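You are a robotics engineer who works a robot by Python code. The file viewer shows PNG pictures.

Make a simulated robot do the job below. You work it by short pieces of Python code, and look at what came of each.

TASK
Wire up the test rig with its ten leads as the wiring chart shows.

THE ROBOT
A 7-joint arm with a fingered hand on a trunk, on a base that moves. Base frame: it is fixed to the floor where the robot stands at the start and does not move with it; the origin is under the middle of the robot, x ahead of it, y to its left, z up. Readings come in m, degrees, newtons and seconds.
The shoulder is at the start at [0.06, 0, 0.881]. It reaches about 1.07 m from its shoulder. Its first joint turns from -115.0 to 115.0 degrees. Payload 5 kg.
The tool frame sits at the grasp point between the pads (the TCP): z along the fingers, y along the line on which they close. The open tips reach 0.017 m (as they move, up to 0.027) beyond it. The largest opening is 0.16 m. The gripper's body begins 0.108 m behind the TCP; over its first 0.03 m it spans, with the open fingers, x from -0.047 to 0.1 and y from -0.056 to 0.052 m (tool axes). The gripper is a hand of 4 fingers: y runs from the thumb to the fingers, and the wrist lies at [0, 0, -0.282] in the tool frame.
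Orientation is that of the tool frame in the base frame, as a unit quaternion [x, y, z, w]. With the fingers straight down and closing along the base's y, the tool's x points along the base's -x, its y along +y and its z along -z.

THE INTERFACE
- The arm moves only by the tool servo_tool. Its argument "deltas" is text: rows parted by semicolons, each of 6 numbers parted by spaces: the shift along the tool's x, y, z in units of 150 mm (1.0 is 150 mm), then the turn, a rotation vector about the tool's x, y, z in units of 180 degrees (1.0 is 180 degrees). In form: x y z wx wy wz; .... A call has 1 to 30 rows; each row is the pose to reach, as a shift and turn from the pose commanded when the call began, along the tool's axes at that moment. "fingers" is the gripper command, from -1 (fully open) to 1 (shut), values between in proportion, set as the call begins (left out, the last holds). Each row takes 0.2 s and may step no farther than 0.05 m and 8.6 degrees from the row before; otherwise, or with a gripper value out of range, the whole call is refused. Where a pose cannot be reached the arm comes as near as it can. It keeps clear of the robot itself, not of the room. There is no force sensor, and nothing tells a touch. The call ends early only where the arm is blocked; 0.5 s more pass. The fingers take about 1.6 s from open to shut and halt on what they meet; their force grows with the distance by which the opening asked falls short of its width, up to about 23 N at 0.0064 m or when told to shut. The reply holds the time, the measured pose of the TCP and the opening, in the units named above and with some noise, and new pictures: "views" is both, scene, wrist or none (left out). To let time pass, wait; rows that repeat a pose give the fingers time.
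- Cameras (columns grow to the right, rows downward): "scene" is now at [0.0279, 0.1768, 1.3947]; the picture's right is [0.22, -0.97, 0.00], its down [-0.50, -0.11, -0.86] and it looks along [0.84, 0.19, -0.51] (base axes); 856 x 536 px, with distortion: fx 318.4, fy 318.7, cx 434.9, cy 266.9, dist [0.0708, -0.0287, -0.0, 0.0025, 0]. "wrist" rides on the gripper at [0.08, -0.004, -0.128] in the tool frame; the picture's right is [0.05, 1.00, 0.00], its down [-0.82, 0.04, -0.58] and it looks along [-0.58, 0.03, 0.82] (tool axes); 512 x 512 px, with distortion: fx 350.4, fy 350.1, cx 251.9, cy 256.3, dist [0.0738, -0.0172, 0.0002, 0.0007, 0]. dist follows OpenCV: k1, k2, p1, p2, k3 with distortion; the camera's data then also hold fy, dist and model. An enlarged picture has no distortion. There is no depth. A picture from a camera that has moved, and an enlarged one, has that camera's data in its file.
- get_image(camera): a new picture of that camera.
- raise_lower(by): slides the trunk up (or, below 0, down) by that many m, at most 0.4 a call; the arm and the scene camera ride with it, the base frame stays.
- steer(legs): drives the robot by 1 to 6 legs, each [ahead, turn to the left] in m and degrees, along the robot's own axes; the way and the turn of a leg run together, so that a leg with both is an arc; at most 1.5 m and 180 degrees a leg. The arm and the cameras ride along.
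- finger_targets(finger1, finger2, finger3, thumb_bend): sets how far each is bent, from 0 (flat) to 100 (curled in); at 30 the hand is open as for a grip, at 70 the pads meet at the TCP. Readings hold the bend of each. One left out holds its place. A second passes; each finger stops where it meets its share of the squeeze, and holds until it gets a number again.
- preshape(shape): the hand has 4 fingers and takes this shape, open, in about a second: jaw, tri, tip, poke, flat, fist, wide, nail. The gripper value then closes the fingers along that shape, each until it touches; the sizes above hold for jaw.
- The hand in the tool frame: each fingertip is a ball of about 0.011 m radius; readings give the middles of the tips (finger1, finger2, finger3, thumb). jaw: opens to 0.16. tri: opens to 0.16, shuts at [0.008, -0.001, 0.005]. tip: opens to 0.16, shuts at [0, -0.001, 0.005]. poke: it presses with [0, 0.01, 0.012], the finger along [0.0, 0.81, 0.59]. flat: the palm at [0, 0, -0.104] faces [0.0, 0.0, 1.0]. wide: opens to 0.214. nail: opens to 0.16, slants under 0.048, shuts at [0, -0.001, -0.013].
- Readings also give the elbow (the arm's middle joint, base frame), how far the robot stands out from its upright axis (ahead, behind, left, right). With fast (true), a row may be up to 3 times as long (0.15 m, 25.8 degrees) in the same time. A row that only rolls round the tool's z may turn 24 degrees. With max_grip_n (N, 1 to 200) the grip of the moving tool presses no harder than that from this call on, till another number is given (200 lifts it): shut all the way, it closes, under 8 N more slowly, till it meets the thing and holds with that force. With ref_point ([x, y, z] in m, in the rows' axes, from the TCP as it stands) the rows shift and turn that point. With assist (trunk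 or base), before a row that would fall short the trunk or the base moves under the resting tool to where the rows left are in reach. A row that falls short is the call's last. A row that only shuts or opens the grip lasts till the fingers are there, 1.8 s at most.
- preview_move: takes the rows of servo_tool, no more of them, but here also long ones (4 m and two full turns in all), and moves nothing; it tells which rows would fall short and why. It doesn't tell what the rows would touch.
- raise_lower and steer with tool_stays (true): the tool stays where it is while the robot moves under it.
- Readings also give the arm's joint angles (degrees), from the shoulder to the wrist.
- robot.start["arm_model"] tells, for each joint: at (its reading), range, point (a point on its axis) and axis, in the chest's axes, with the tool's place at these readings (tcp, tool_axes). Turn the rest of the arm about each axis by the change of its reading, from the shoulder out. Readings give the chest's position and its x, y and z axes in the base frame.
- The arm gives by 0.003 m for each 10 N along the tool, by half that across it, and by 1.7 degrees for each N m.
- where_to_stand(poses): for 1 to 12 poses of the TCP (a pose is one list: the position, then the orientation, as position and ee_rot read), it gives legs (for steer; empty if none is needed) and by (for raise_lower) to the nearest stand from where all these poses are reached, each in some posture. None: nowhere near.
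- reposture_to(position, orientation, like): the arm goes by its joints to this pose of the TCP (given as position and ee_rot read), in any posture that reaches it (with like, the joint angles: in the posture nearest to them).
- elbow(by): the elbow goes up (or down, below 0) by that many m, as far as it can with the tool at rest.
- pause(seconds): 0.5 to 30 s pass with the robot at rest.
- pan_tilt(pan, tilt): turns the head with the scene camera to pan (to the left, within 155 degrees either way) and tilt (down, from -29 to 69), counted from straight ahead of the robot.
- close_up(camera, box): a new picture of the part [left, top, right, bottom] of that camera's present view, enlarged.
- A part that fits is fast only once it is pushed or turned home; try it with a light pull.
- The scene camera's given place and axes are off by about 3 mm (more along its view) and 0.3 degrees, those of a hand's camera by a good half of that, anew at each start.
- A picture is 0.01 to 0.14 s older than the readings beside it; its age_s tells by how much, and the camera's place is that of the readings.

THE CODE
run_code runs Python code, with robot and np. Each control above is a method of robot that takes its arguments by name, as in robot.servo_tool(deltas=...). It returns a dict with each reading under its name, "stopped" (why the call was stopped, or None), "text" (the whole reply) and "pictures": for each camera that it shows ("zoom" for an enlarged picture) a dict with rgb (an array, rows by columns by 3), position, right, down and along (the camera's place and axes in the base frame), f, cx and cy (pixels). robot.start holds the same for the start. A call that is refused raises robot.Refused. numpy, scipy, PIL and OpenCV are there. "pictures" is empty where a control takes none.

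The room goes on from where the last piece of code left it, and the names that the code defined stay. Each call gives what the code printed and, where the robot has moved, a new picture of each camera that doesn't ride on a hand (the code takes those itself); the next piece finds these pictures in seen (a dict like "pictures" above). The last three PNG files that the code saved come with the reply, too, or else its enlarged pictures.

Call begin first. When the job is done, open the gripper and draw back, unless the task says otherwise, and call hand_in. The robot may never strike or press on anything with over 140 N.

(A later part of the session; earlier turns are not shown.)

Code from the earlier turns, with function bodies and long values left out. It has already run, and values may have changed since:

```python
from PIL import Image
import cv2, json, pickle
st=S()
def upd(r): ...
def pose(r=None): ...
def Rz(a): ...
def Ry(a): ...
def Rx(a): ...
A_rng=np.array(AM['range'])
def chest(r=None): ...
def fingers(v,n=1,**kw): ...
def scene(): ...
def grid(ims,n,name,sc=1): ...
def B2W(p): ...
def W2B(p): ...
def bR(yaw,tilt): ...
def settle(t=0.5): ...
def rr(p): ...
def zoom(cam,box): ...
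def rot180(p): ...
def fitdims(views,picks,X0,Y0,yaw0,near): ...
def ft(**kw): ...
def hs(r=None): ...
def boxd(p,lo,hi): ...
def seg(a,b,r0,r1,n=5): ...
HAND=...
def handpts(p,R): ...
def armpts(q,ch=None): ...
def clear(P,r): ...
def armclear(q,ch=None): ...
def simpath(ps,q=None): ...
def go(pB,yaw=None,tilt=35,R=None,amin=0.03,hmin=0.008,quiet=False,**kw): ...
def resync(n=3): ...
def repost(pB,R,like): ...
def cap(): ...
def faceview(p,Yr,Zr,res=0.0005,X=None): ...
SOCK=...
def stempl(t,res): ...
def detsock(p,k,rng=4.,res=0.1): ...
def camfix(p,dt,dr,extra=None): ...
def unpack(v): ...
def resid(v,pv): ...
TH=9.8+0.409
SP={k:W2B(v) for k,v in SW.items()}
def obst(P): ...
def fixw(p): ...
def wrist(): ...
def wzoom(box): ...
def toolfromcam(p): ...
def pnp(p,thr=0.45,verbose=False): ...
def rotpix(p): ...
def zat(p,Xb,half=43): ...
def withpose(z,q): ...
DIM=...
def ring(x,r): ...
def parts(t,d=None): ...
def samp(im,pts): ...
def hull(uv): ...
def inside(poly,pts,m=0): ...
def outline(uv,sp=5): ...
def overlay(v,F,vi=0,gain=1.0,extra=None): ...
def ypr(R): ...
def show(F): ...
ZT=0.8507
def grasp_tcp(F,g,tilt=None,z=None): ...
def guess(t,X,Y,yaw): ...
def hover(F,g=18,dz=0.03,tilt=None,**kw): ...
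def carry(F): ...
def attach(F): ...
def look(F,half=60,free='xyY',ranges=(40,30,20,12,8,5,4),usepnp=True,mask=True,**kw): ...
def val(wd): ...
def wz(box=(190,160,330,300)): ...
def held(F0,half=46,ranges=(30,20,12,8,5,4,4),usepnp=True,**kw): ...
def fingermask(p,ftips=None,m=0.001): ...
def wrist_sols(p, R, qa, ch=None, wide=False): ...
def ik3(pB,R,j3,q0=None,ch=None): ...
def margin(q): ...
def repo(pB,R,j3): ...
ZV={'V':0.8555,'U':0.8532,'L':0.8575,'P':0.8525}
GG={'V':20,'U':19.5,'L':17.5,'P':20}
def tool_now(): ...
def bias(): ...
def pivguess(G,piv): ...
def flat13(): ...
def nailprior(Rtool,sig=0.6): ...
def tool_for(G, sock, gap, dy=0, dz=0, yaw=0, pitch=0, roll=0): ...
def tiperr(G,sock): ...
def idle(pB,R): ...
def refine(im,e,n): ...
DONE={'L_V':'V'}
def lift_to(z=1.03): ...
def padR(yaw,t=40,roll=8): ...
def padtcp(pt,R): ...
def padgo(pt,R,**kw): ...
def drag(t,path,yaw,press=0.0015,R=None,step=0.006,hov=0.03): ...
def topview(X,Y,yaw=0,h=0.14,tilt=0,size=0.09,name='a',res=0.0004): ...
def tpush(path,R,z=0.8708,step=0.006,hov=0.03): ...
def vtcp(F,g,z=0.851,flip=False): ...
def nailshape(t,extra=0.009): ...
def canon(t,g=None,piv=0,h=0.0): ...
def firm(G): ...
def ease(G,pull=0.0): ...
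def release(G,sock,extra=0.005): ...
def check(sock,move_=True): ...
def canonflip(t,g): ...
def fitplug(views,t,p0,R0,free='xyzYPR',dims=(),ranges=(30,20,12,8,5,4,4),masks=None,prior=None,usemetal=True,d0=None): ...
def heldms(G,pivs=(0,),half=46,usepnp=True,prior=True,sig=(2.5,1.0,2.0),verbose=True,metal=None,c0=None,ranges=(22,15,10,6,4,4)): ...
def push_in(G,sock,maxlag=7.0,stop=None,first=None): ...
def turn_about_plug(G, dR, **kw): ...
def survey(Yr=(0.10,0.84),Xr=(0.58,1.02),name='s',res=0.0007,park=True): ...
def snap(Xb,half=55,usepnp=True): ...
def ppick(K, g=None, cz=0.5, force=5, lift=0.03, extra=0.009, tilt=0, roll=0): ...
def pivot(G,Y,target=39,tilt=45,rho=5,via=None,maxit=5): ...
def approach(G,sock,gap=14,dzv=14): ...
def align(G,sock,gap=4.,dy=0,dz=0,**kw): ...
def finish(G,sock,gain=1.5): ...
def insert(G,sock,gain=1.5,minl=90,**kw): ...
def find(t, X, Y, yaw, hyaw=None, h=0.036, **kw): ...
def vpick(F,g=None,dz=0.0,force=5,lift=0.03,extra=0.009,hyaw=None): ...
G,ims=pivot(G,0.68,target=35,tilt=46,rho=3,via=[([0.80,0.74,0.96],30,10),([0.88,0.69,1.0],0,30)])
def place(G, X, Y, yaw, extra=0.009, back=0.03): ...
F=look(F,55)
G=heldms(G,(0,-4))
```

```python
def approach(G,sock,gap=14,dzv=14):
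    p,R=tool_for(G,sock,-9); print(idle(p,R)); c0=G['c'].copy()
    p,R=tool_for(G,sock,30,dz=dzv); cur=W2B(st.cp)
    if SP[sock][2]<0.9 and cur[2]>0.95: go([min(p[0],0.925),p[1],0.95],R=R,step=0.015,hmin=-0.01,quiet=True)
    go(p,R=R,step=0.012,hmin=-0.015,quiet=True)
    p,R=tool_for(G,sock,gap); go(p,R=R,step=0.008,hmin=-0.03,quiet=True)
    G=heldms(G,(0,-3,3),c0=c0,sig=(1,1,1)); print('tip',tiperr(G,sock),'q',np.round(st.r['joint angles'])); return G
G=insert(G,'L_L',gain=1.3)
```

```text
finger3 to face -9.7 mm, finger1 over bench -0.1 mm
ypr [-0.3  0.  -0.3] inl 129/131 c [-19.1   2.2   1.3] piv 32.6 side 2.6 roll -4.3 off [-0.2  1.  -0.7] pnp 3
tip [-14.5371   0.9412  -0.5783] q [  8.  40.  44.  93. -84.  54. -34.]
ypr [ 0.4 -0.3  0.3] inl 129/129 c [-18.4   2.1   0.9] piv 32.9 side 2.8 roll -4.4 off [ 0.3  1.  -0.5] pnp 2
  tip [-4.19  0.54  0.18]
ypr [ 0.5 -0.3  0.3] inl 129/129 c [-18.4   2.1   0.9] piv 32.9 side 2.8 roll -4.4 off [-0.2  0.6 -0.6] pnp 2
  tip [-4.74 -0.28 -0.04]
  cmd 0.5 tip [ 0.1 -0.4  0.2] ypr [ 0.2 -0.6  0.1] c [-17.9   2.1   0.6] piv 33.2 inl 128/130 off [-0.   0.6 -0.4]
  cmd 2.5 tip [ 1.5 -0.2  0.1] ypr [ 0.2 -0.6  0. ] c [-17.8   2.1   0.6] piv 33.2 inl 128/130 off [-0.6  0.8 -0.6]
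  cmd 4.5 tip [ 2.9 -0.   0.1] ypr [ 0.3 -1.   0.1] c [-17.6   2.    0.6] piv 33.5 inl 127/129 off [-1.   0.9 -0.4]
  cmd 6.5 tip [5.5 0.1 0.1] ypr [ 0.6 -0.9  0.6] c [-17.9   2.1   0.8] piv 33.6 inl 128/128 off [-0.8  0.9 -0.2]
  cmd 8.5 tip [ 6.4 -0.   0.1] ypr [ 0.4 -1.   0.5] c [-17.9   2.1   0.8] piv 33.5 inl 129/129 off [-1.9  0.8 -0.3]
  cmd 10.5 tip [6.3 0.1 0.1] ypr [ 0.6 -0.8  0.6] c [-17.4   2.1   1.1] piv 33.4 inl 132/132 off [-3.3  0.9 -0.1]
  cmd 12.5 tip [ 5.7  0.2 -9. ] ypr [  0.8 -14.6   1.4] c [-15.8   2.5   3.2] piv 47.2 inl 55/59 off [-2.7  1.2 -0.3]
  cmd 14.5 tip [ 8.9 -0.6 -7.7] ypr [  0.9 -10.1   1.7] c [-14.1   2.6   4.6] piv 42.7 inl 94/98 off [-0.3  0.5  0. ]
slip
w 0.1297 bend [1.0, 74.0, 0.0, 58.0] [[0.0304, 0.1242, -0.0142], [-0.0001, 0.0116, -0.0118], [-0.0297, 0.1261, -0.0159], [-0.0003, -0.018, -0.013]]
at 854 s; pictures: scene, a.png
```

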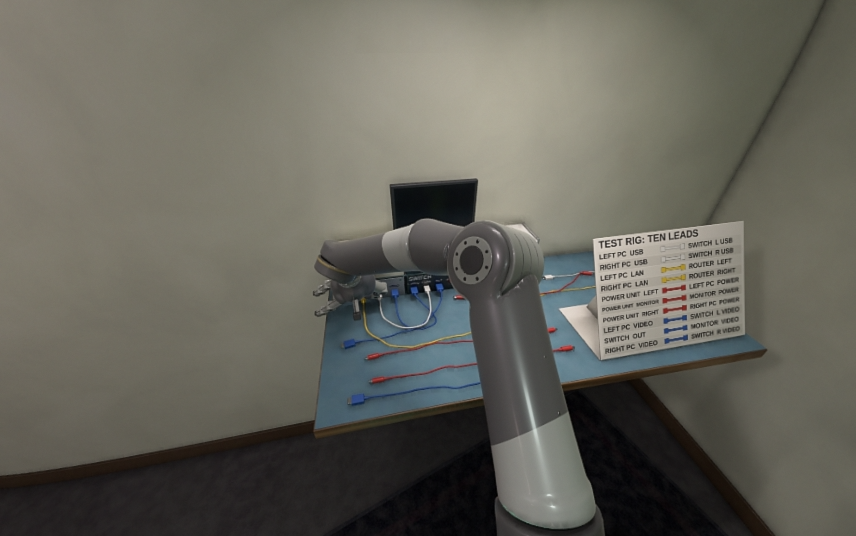

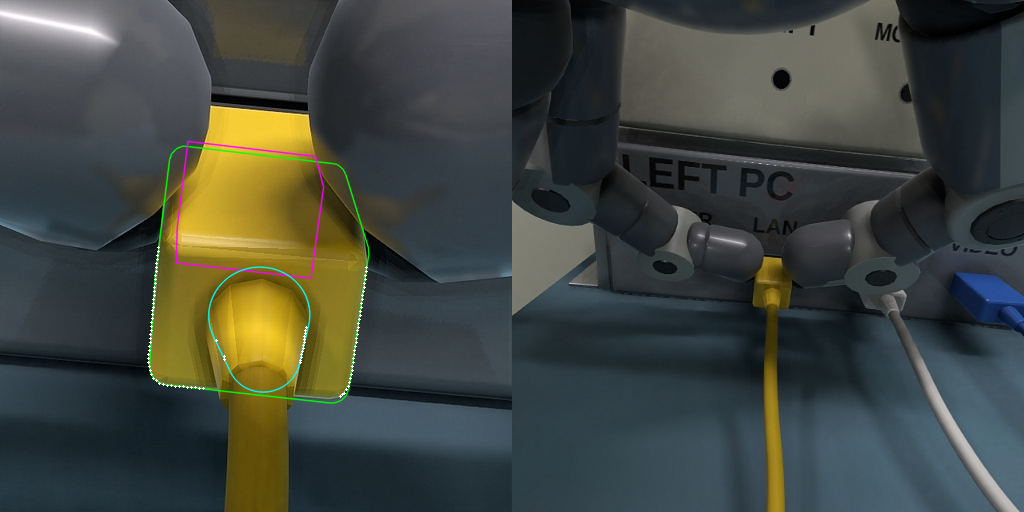

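```python
fingers(val(0.021),max_grip_n=200); hs()
pp=W2B(st.cp); go(pp+[-0.012,0,0.012],step=0.005,hmin=-0.03,quiet=True); go(pp+[-0.035,0,0.03],step=0.012,hmin=-0.03,quiet=True)
def inplug(sock,out=0.0,half=48):
    t=SOCK[sock][0]
    K=look(dict(t=t,p=B2W(SP[sock]-[out/1000,0,0]),R=Rz(TH),d=DIM[t]),half,free='xyzYPR' if t!='P' else 'xyzYP',ranges=(20,15,10,6,4),usemetal=False,
           prior=lambda p,R: (W2B(p+R[:,0]*0.004)-SP[sock])[1:]*1000/0.25)
    print(sock,'front vs face mm',np.round((W2B(K['p'])-SP[sock])*1000,1)); return K
go([0.935,SP['L_L'][1],0.93],0,20,hmin=-0.01,quiet=True)
K=inplug('L_L',6.5); grid([overlay(K['view'],K,gain=1.3),rr(K['w'])],2,'a')
```

```text
w 0.0196 bend [2.0, 70.0, 1.0, 55.0] [[0.03, 0.1233, -0.0144], [0.0003, 0.0216, -0.0116], [-0.0306, 0.1255, -0.0146], [0.0001, -0.0225, -0.0142]]
L front [0.9881 0.7043 0.8746] yaw,pitchup,roll [ 0.4 -0.1  0. ] med 0.18 inl 190/190
L_L front vs face mm [-5.3 -0.1 -0.3]
at 859 s; pictures: scene, a.png
```

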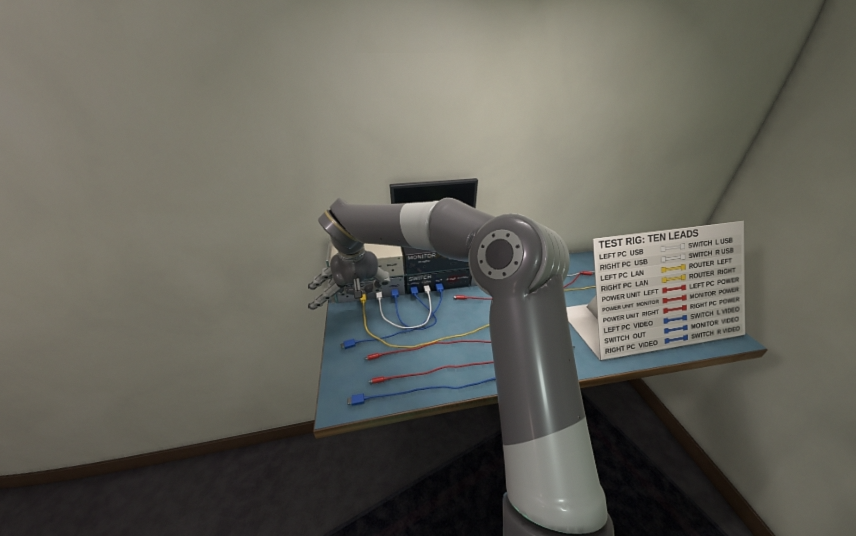

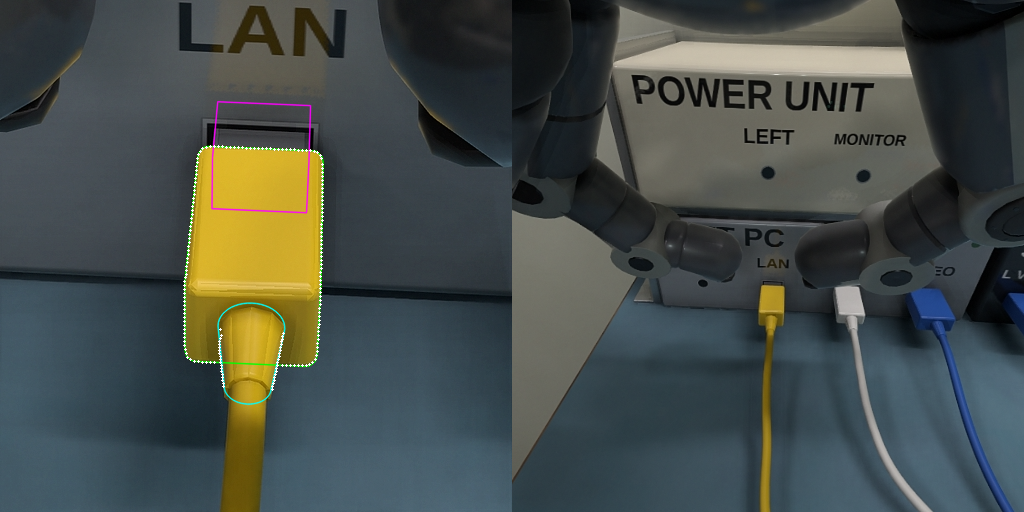

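```python
import inspect
print(W2B(st.cp)); hs()
K=inplug('L_L',5.3); grid([overlay(K['view'],K,gain=1.5),rr(K['w'])],2,'a')
```

```text
[0.935  0.7045 0.93  ]
w 0.0194 bend [2.0, 70.0, 1.0, 55.0] [[0.0299, 0.123, -0.0126], [0.0003, 0.0216, -0.0116], [-0.0306, 0.1255, -0.0146], [0.0001, -0.0225, -0.0142]]
L front [0.9881 0.7043 0.8746] yaw,pitchup,roll [ 0.4 -0.1  0. ] med 0.17 inl 189/189
L_L front vs face mm [-5.2 -0.2 -0.3]
at 860 s; pictures: scene, a.png
```

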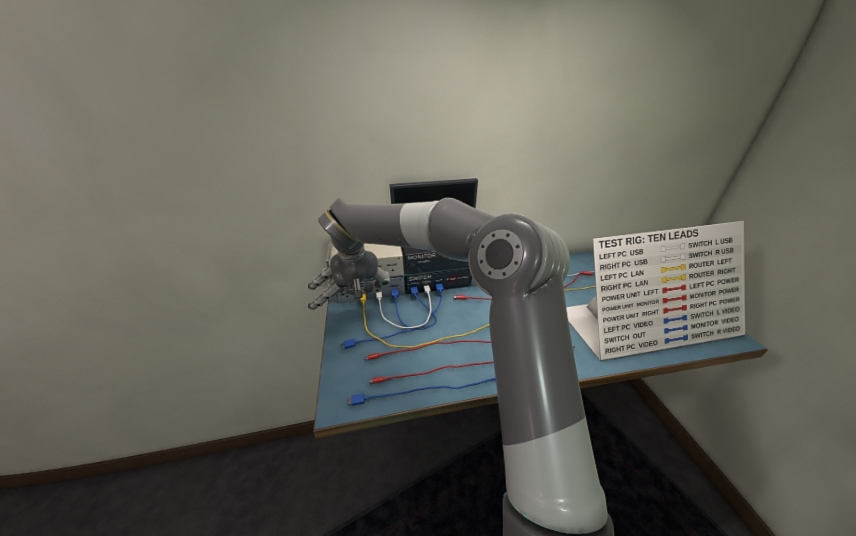

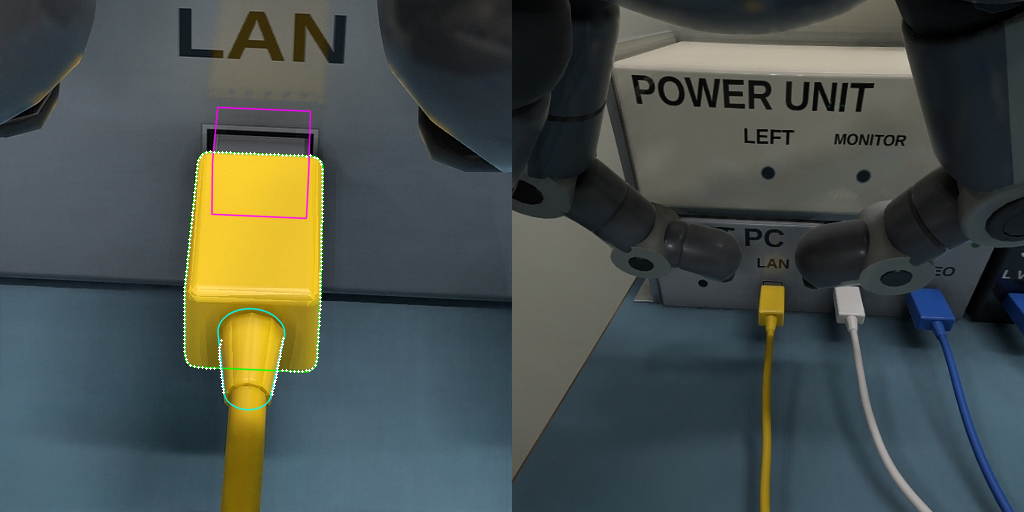

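```python
sock='L_L'; Rr=bR(0,33)@Rx(3)
def rp(sock,d,dz=-2.7,dy=2.5): return SP[sock]+np.array([-d,dy,dz])/1000
fingers(val(0.012),max_grip_n=200); flat13()
print(idle(rp(sock,28.2),Rr))
go(rp(sock,42,dz=20),R=Rr,step=0.01,hmin=-0.03,quiet=True)
go(rp(sock,40),R=Rr,step=0.005,hmin=-0.03,quiet=True); print(bias()*1000)
fingers(val(0.002),2,max_grip_n=200); hs()
K=inplug('L_L',5.3); grid([overlay(K['view'],K,gain=1.5),rr(K['w'])],2,'a')
```

```text
finger3 to face -2.4 mm, finger1 over bench 2.1 mm
[-0.7829 -0.0403 -0.4459]
w 0.0 bend [1.0, 74.0, 1.0, 82.0] [[0.0294, 0.1232, -0.0139], [-0.0001, 0.0098, -0.0109], [-0.0306, 0.1254, -0.015], [0.0001, -0.0088, -0.0131]]
L front [1.0012 0.7036 0.8764] yaw,pitchup,roll [ 12.7 -21.3 -49. ] med 0.55 inl 14/19
L_L front vs face mm [ 7.9 -0.8  1.4]
at 867 s; pictures: scene, a.png
```

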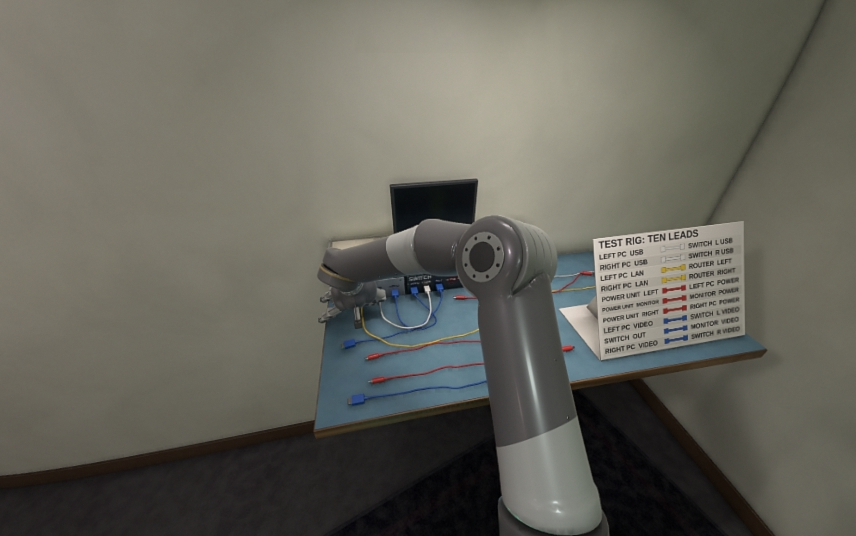

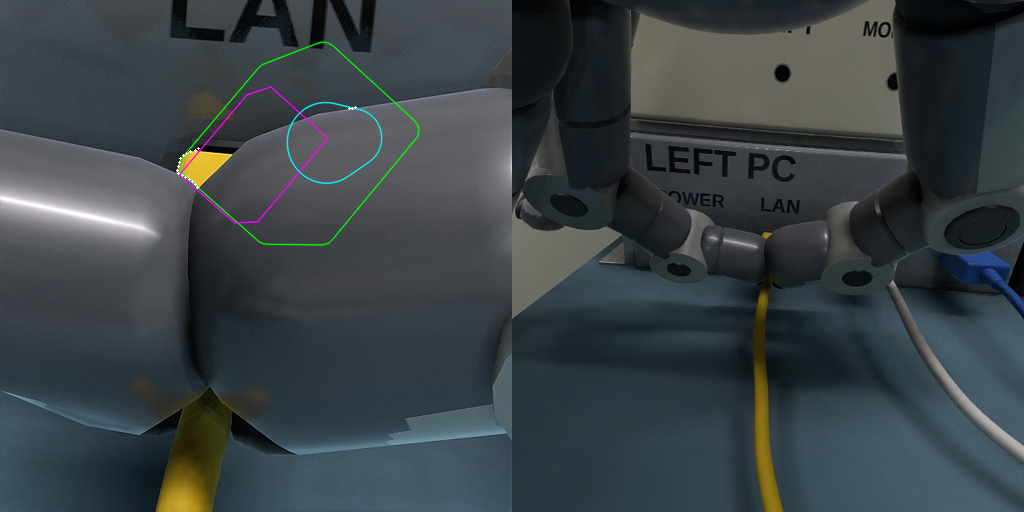

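```python
def toolpnp():
    settle(); w=wrist(); q,n,x=pnp(w); t,R=toolfromcam(q); return q,n,W2B(t),R
ims=[]
for d in (36,33,31,29,27,25):
    go(rp(sock,d),step=0.002,hmin=-0.03,quiet=True); q,n,t,R=toolpnp()
    print(d,'tool',np.round((t-SP[sock])*1000,1),'read',np.round((W2B(pose()[0])-SP[sock])*1000,1),n,st.r['gripper_width'])
    ims.append(np.clip(rot180(withpose(zat(q,SP[sock]-[0.005,0,0],43),q))['rgb']*1.5,0,255).astype(np.uint8))
grid(ims,3,'a')
```

```text
36 tool [-38.3   5.2  -2.6] read [-39.6   6.8  -1.8] 2 0.0
33 tool [-39.1   5.2  -2.7] read [-38.    5.5  -0.9] 2 0.0
31 tool [-36.3   4.7  -2.8] read [-36.4   4.9  -1.6] 2 0.0
29 tool [-37.5   5.4  -2.8] read [-35.6   4.6  -2.3] 2 0.0
27 tool [-32.3   3.6  -2.3] read [-32.2   3.1  -1.8] 2 0.0
25 tool [-33.1   4.6  -2.7] read [-32.3   4.3  -2.4] 2 0.0
at 874 s; pictures: scene, a.png
```

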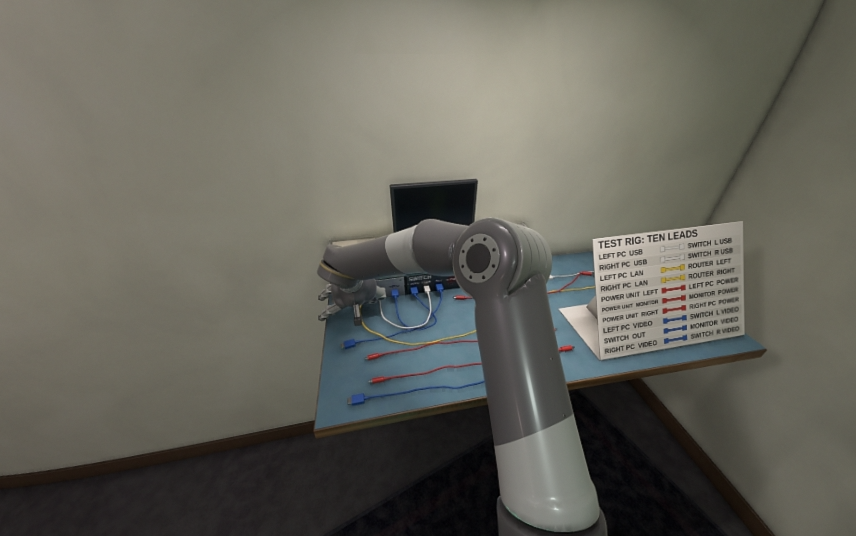

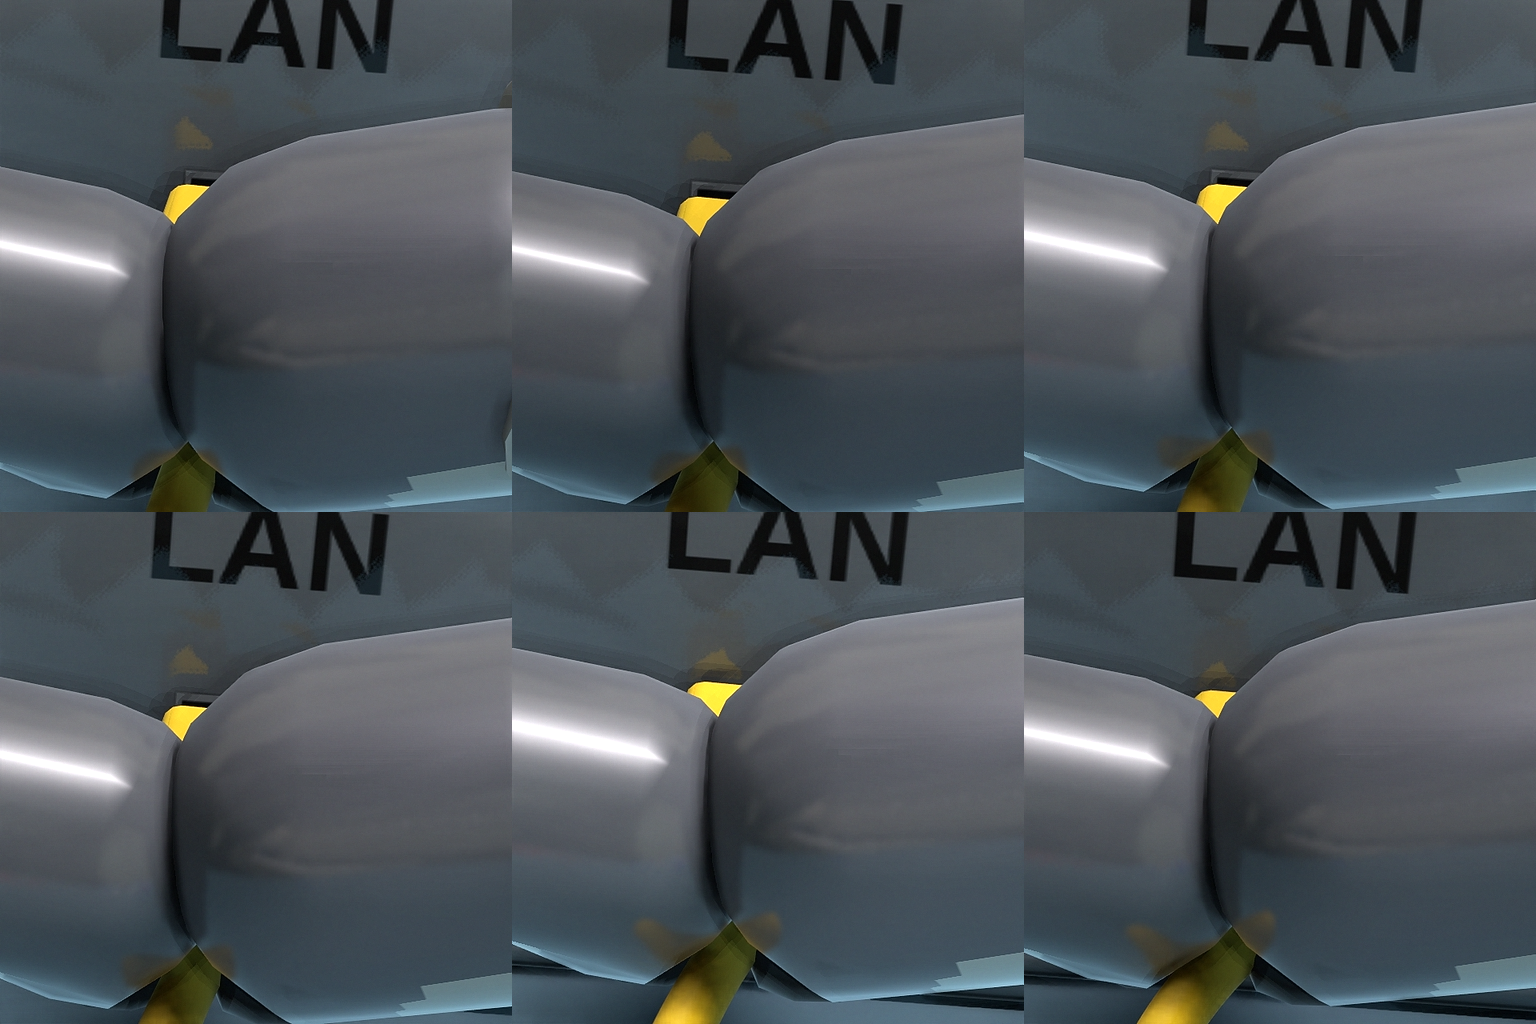

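```python
go(rp(sock,33),step=0.003,hmin=-0.03,quiet=True)
fingers(val(0.016),2,max_grip_n=200); hs()
go(rp(sock,42,dz=20),step=0.006,hmin=-0.03,quiet=True)
go([0.925,SP[sock][1],0.94],0,15,step=0.012,hmin=-0.03,quiet=True)
K=check('L_L'); grid([overlay(K['view'],K,gain=1.5),rr(K['w'])],2,'a')
```

```text
w 0.0162 bend [1.0, 71.0, 3.0, 57.0] [[0.03, 0.1257, -0.015], [-0.0003, 0.0195, -0.0116], [-0.0298, 0.1223, -0.0121], [0.0001, -0.0211, -0.0124]]
L front [0.994  0.7049 0.8742] yaw,pitchup,roll [-1.8 -1.4 -0.2] med 0.14 inl 165/167
L_L front vs face mm [ 0.7  0.4 -0.8]
at 881 s; pictures: scene, a.png
```

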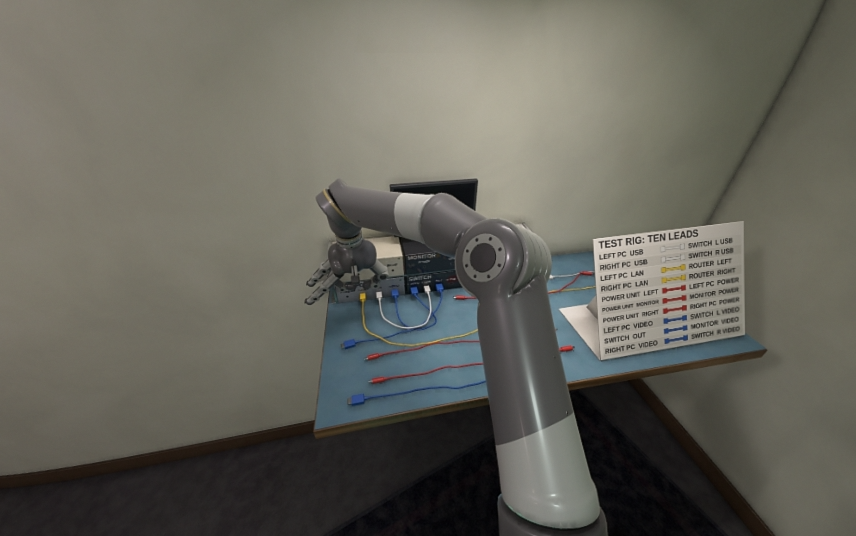

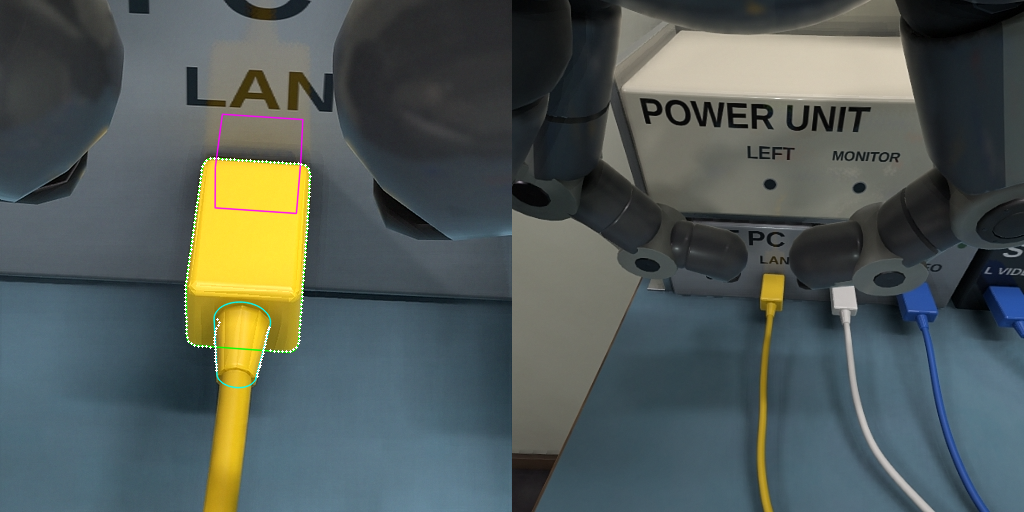

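```python
DONE['L_L']='L'
survey()
s=scene(); z=zoom('scene',[520,240,660,330]); Image.fromarray(z['rgb']).save('b.png')
```

```text
q [  84.   12.   50.   69.  -41.  107. -130.]
at 888 s; pictures: scene, s.png, b.png
```

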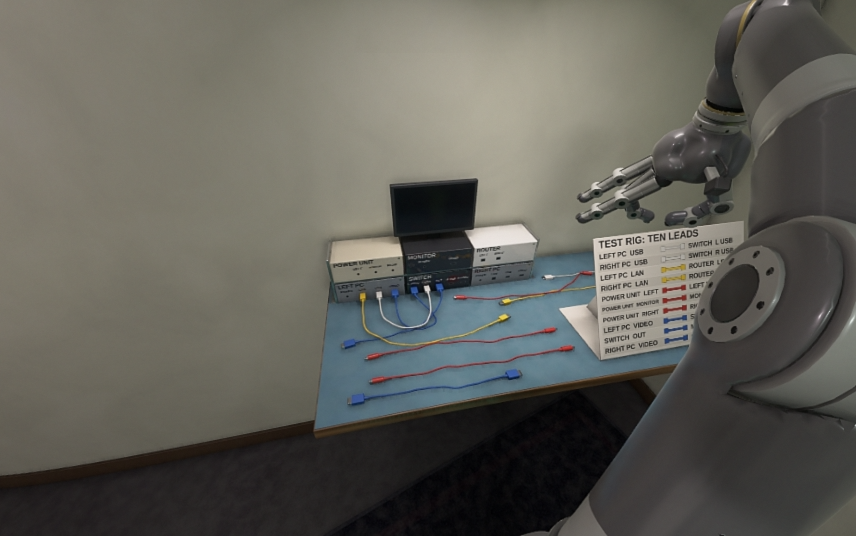

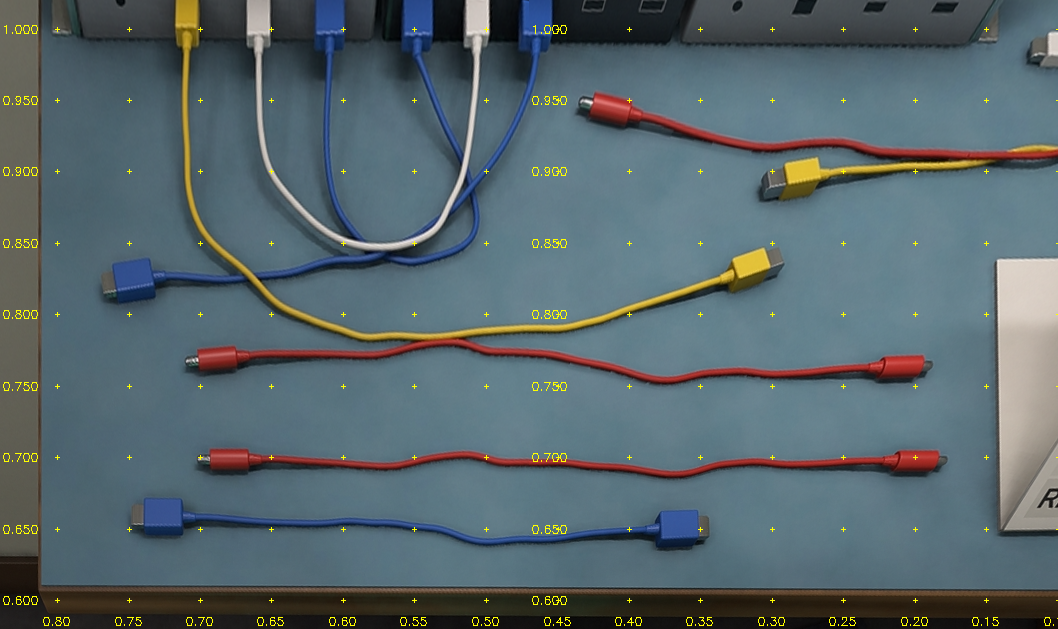

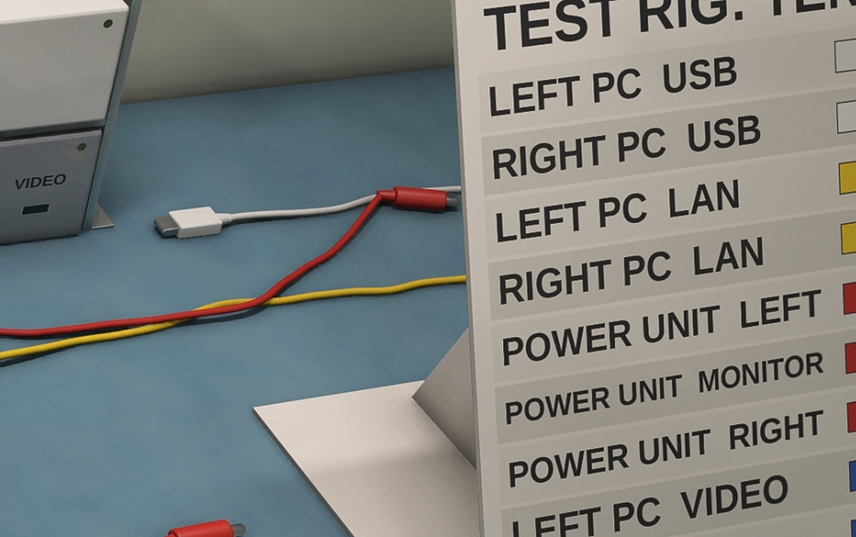

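```python
print(HAND)
def feas(pB,yaw,tilt,j3s=(0,15,30,45,60),roll=0):
    R=bR(yaw,tilt)@Rx(roll); d=clear(*handpts(B2W(pB),R)); out=[]
    for j in j3s:
        q=ik3(pB,R,j)
        out.append((j,None) if q is None else (j,round(margin(q)),armclear(q)[0][:2],armclear(q)[1]))
    print(pB,yaw,tilt,{k:d[k] for k in('rig','chart','wall')},out)
for yw in (30,45,60): feas([0.941,0.405,0.8525],yw,0)
for yw in (45,60,70): feas([0.90,0.41,0.8525],yw,0)
for yw in (0,15,30): feas([0.93,0.09,0.856],yw,0)
for yw in (0,-30): feas([1.01,0.085,0.871],yw,15)
print(A_rng)
```

```text
[[ 0.      0.026   0.005   0.01  ]
 [ 0.      0.0355 -0.005   0.0115]
 [ 0.      0.045  -0.015   0.013 ]
 [ 0.      0.045  -0.015   0.013 ]
 [ 0.      0.0525 -0.035   0.014 ]
 [ 0.      0.06   -0.055   0.015 ]
 [ 0.      0.06   -0.055   0.015 ]
 [ 0.      0.0533 -0.0733  0.0147]
 [ 0.      0.0467 -0.0917  0.0143]
 [ 0.      0.04   -0.11    0.014 ]
 [ 0.     -0.03    0.004   0.012 ]
 [ 0.     -0.037  -0.007   0.0135]
 [ 0.     -0.044  -0.018   0.015 ]
 [ 0.     -0.044  -0.018   0.015 ]
 [ 0.     -0.052  -0.035   0.0155]
 [ 0.     -0.06   -0.052   0.016 ]
 [ 0.     -0.06   -0.052   0.016 ]
 [ 0.     -0.0533 -0.0713  0.0157]
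 [ 0.     -0.0467 -0.0907  0.0153]
 [ 0.     -0.04   -0.11    0.015 ]
 [ 0.03    0.126  -0.016   0.01  ]
 [ 0.03    0.1137 -0.0294  0.0106]
 [ 0.03    0.1014 -0.0429  0.0111]
 [ 0.03    0.0891 -0.0563  0.0117]
 [ 0.03    0.0769 -0.0697  0.0123]
 [ 0.03    0.0646 -0.0831  0.0129]
 [ 0.03    0.0523 -0.0966  0.0134]
 [ 0.03    0.04   -0.11    0.014 ]
 [-0.03   -0.026  -0.05    0.01  ]
 [-0.03   -0.013  -0.0425  0.0115]
 [-0.03    0.     -0.035   0.013 ]
 [-0.03    0.     -0.035   0.013 ]
 [-0.03    0.018  -0.0435  0.014 ]
 [-0.03    0.036  -0.052   0.015 ]
 [-0.03    0.036  -0.052   0.015 ]
 [-0.03    0.0373 -0.0713  0.0147]
 [-0.03    0.0387 -0.0907  0.0143]
 [-0.03    0.04   -0.11    0.014 ]
 [-0.022  -0.028  -0.135   0.03  ]
 [-0.022   0.028  -0.135   0.03  ]
 [ 0.022  -0.028  -0.135   0.03  ]
 [ 0.022   0.028  -0.135   0.03  ]
 [ 0.082  -0.004  -0.135   0.027 ]
 [ 0.05    0.     -0.16    0.02  ]
 [ 0.      0.     -0.18    0.04  ]
 [ 0.      0.     -0.22    0.04  ]]
[0.941, 0.405, 0.8525] 30 0 {'rig': -0.011, 'chart': 0.225, 'wall': 0.109} [(0, 20, 'mo', 0.044), (15, 26, 'mo', 0.047), (30, 31, 'mo', 0.05), (45, 36, 'mo', 0.052), (60, 38, 'mo', 0.054)]
[0.941, 0.405, 0.8525] 45 0 {'rig': -0.013, 'chart': 0.217, 'wall': 0.107} [(0, 5, 'mo', 0.044), (15, 11, 'mo', 0.047), (30, 16, 'mo', 0.05), (45, 21, 'mo', 0.052), (60, 23, 'mo', 0.054)]
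[0.941, 0.405, 0.8525] 60 0 {'rig': -0.016, 'chart': 0.216, 'wall': 0.104} [(0, -6, 'mo', 0.044), (15, -4, 'mo', 0.047), (30, 1, 'mo', 0.05), (45, 6, 'mo', 0.052), (60, 8, 'mo', 0.054)]
[0.9, 0.41, 0.8525] 45 0 {'rig': 0.028, 'chart': 0.204, 'wall': 0.148} [(0, 7, 'ri', 0.085), (15, 14, 'ri', 0.087), (30, 20, 'ri', 0.089), (45, 25, 'ri', 0.091), (60, 29, 'ri', 0.092)]
[0.9, 0.41, 0.8525] 60 0 {'rig': 0.025, 'chart': 0.2, 'wall': 0.145} [(0, -8, 'ri', 0.085), (15, -1, 'ri', 0.087), (30, 5, 'ri', 0.089), (45, 10, 'ri', 0.091), (60, 14, 'ri', 0.092)]
[0.9, 0.41, 0.8525] 70 0 {'rig': 0.021, 'chart': 0.201, 'wall': 0.141} [(0, 2, 'ri', 0.085), (15, -5, 'ri', 0.087), (30, -5, 'ri', 0.089), (45, 0, 'ri', 0.091), (60, 4, 'ri', 0.092)]
[0.93, 0.09, 0.856] 0 0 {'rig': 0.021, 'chart': 0.07, 'wall': 0.131} [(0, None), (15, None), (30, None), (45, None), (60, None)]
[0.93, 0.09, 0.856] 15 0 {'rig': 0.025, 'chart': 0.073, 'wall': 0.125} [(0, None), (15, None), (30, None), (45, None), (60, None)]
[0.93, 0.09, 0.856] 30 0 {'rig': 0.033, 'chart': 0.081, 'wall': 0.12} [(0, None), (15, None), (30, None), (45, None), (60, None)]
[1.01, 0.085, 0.871] 0 15 {'rig': -0.012, 'chart': 0.11, 'wall': 0.07} [(0, None), (15, None), (30, None), (45, None), (60, None)]
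[1.01, 0.085, 0.871] -30 15 {'rig': -0.061, 'chart': 0.117, 'wall': 0.057} [(0, None), (15, None), (30, None), (45, None), (60, None)]
[[-112.  112.]
 [ -18.  155.]
 [-147.  147.]
 [   2.  147.]
 [-164.  164.]
 [-164.  164.]
 [-172.  172.]]
at 888 s; pictures: none, as the robot has not moved
```

```python
print(st.r['text'][:1500]); print(W2B(chest()[0]))
go([0.74,0.40,1.12],0,15,quiet=True)
upd(robot.preshape(shape='tip')); st.shape='tip'; fingers(1,2,max_grip_n=200); hs()
go([0.90,0.40,0.96],10,20,quiet=True)
im=tpush([(0.968,0.396),(0.912,0.402)],bR(10,22)@Rx(-3))
w,im2=topview(0.89,0.38,20,name=None)
grid([im,cv2.resize(im2,(512,512))],2,'a')
```

```text
clock: 888.5
position: [0.6239, 0.2558, 1.2298]
ee_rot: [0.169, 0.977, -0.022, 0.128]
gripper_width: 0.0162
shape: nail
bend: [1.0, 71.0, 1.0, 57.0]
fingertips: [[0.03, 0.1257, -0.015], [-0.0003, 0.0195, -0.0116], [-0.0304, 0.1245, -0.0148], [0.0001, -0.0211, -0.0124]]
joint angles: [84.2, 11.7, 50.2, 69.4, -41.4, 106.7, -130.3]
elbow: [0.2216, 0.4504, 1.3665]
joints allow a turn about the tool's z of: [300.0, -40.0]
trunk travel left (down, up): [-0.605, 0.385]
robot x, y, heading: [0.107, 0.5312, 10.6]
stands out: [0.561, 0.302, 0.345, 0.442]
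chest position: [0.106, 0.5312, 1.0025]
chest axes: [[0.9834, 0.1816, 0.0001], [-0.1816, 0.9834, -0.0002], [-0.0002, 0.0002, 1.0]]
head pan, tilt: [-11.9, 35.1]
[0.1985 0.504  1.0025]
w 0.0066 bend [1.0, 71.0, 1.0, 65.0] [[0.03, 0.1257, -0.015], [-0.0001, 0.0083, 0.007], [-0.0304, 0.1245, -0.0148], [0.0, -0.0229, 0.0042]]
[ 1.7 -0.   1.9]
[ 1.9 -1.2  1.4]
at 909 s; pictures: scene, a.png
```

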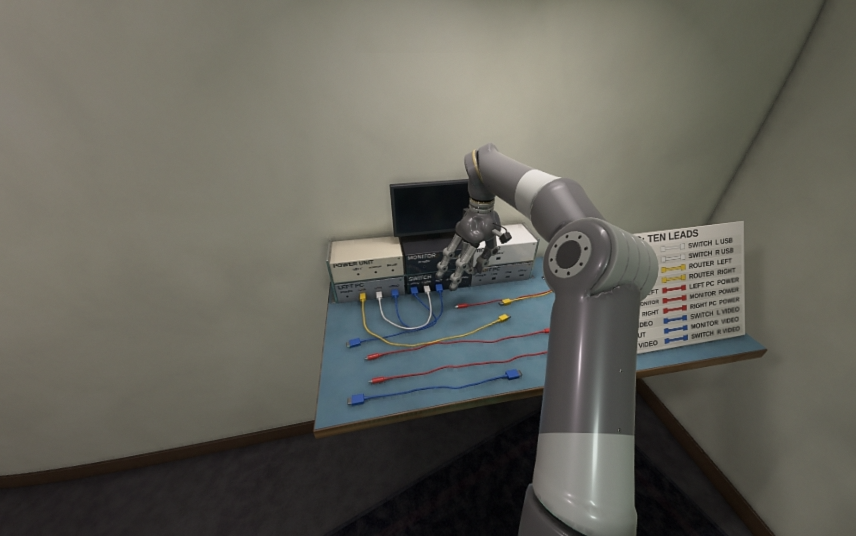

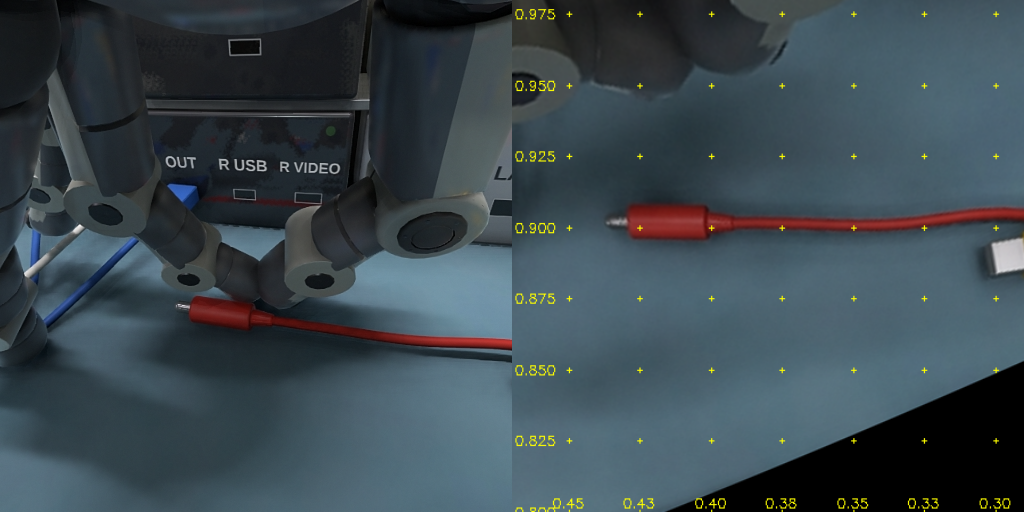

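```python
nailshape('P'); flat13(); hs()
repo([0.89,0.41,0.98],bR(55,0),62)
F=find('P',0.902,0.415,90,hyaw=64)
print(np.round(st.r['joint angles']))
grid([overlay(F['view'],F,gain=1.3),rr(F['w'])],2,'a')
```

```text
w 0.1376 bend [0.0, 70.0, 2.0, 55.0] [[0.0295, 0.1262, -0.0155], [-0.0002, 0.021, -0.0119], [-0.0295, 0.1226, -0.0132], [-0.0004, -0.0241, -0.0134]]
target [  41.   46.   62.   67.  -73.  106. -165.] 7.392793031317439 ('mon', 0.108)
path clear 0.094 0.045
at [0.889  0.4111 0.9805] q [  40.   45.   58.   68.  -69.  103. -165.] (array([-1.1412,  0.9482,  0.5   ]), array([-0.0887,  0.3514,  0.2959]))
P front [0.9042 0.4284 0.8567] yaw,pitchup,roll [88.9 -0.   0. ] med 0.52 inl 206/206
[  40.   52.   58.   74.  -70.   92. -164.]
at 921 s; pictures: scene, a.png
```

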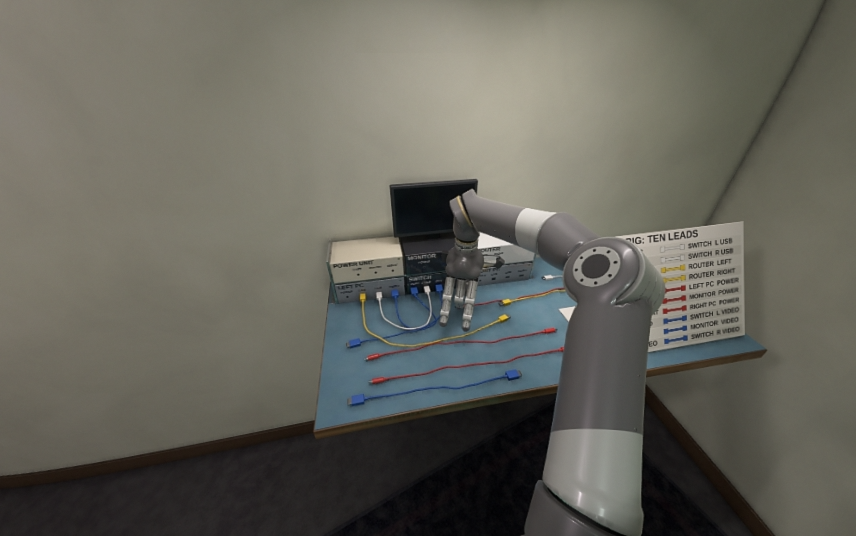

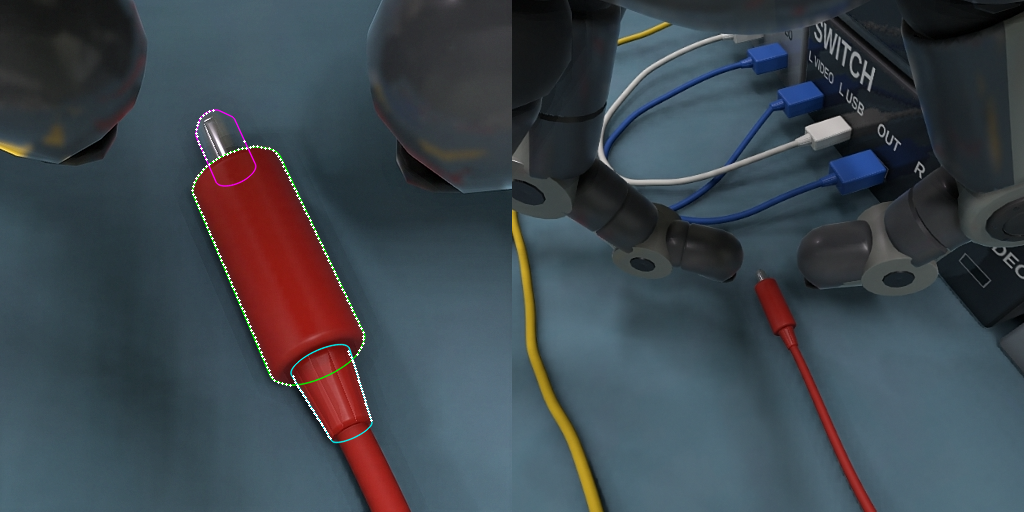

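```python
G=vpick(F,hyaw=66); st.G=G
grid([overlay(G['view'],G,gain=1.3),rr(G['w'])],2,'a'); hs()
```

```text
bias [-0.9304 -1.1486  0.1609] at grasp off by [0.3205 0.567  0.1458]
w 0.0039 bend [13.0, 74.0, 12.0, 59.0] [[0.0299, 0.1108, -0.0036], [0.0002, 0.0117, -0.0122], [-0.0305, 0.1107, -0.0044], [-0.0002, -0.0174, -0.0137]]
ypr [65.9 -1.2  0.1] inl 117/125 c [-22.    2.9  -2.9] piv 1.2 side -0.1 roll -0.0 off [-0.9 -1.9 -0.9] pnp 0
w 0.0038 bend [18.0, 74.0, 15.0, 59.0] [[0.0295, 0.1058, -0.0004], [0.0002, 0.0117, -0.0122], [-0.03, 0.107, -0.0011], [-0.0002, -0.0174, -0.0137]]
at 929 s; pictures: scene, a.png
```

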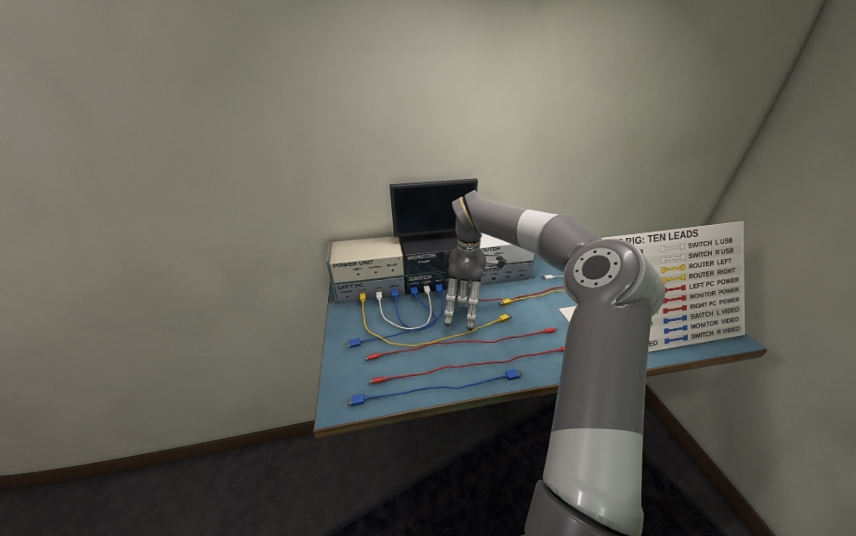

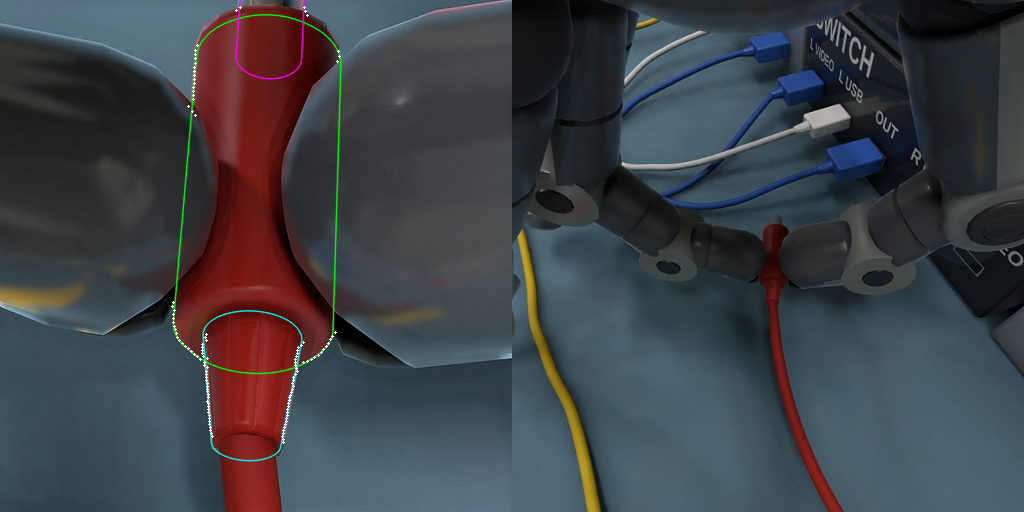

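```python
go([0.88,0.43,0.97],60,0,step=0.012,hmin=-0.01,quiet=True)
go([0.81,0.54,1.02],70,0,step=0.012,quiet=True); s1=zoom('scene',[420,230,640,370])
go([0.76,0.61,1.02],80,0,step=0.01); s2=zoom('scene',[420,230,640,370])
grid([s1['rgb'],s2['rgb']],2,'a',0.8)
```

```text
at [0.7598 0.6088 1.0208] q [  44.   31.   77.   93.  -60.   97. -162.] arm ('mon', 0.26) err [-0.2 -1.2  0.8]
at 936 s; pictures: scene, a.png
```

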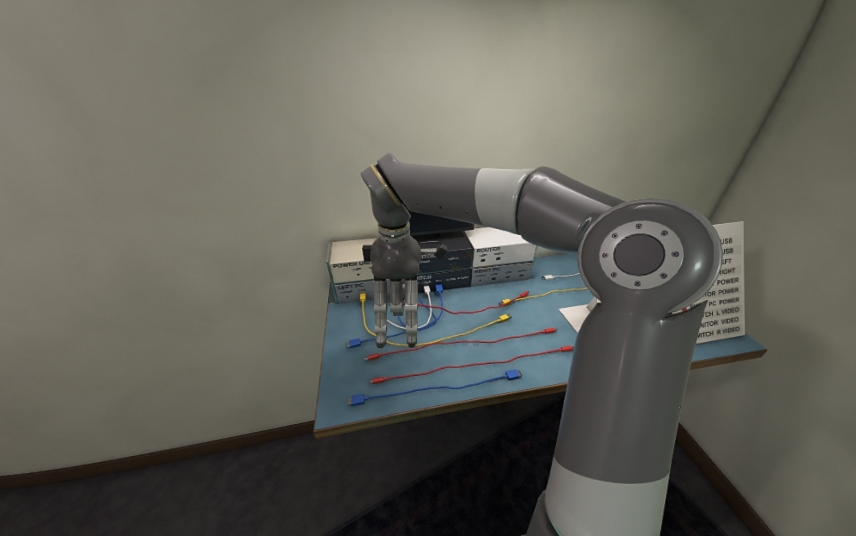

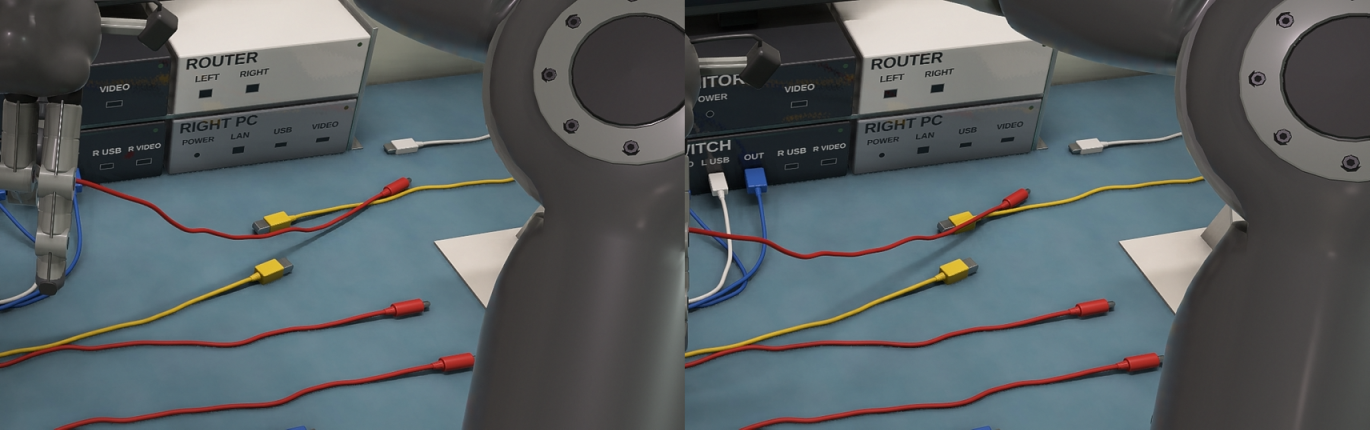

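```python
go([0.745,0.61,1.13],60,0,step=0.01,quiet=True); s1=zoom('scene',[400,230,620,370])
go([0.68,0.64,1.13],50,0,step=0.01); s2=zoom('scene',[400,230,620,370])
grid([s1['rgb'],s2['rgb']],2,'a',0.8)
```

```text
at [0.6797 0.6409 1.1304] q [  60.   10.   86.   91.  -44.  107. -147.] arm ('table', 0.313) err [-0.3  0.9  0.4]
at 942 s; pictures: scene, a.png
```

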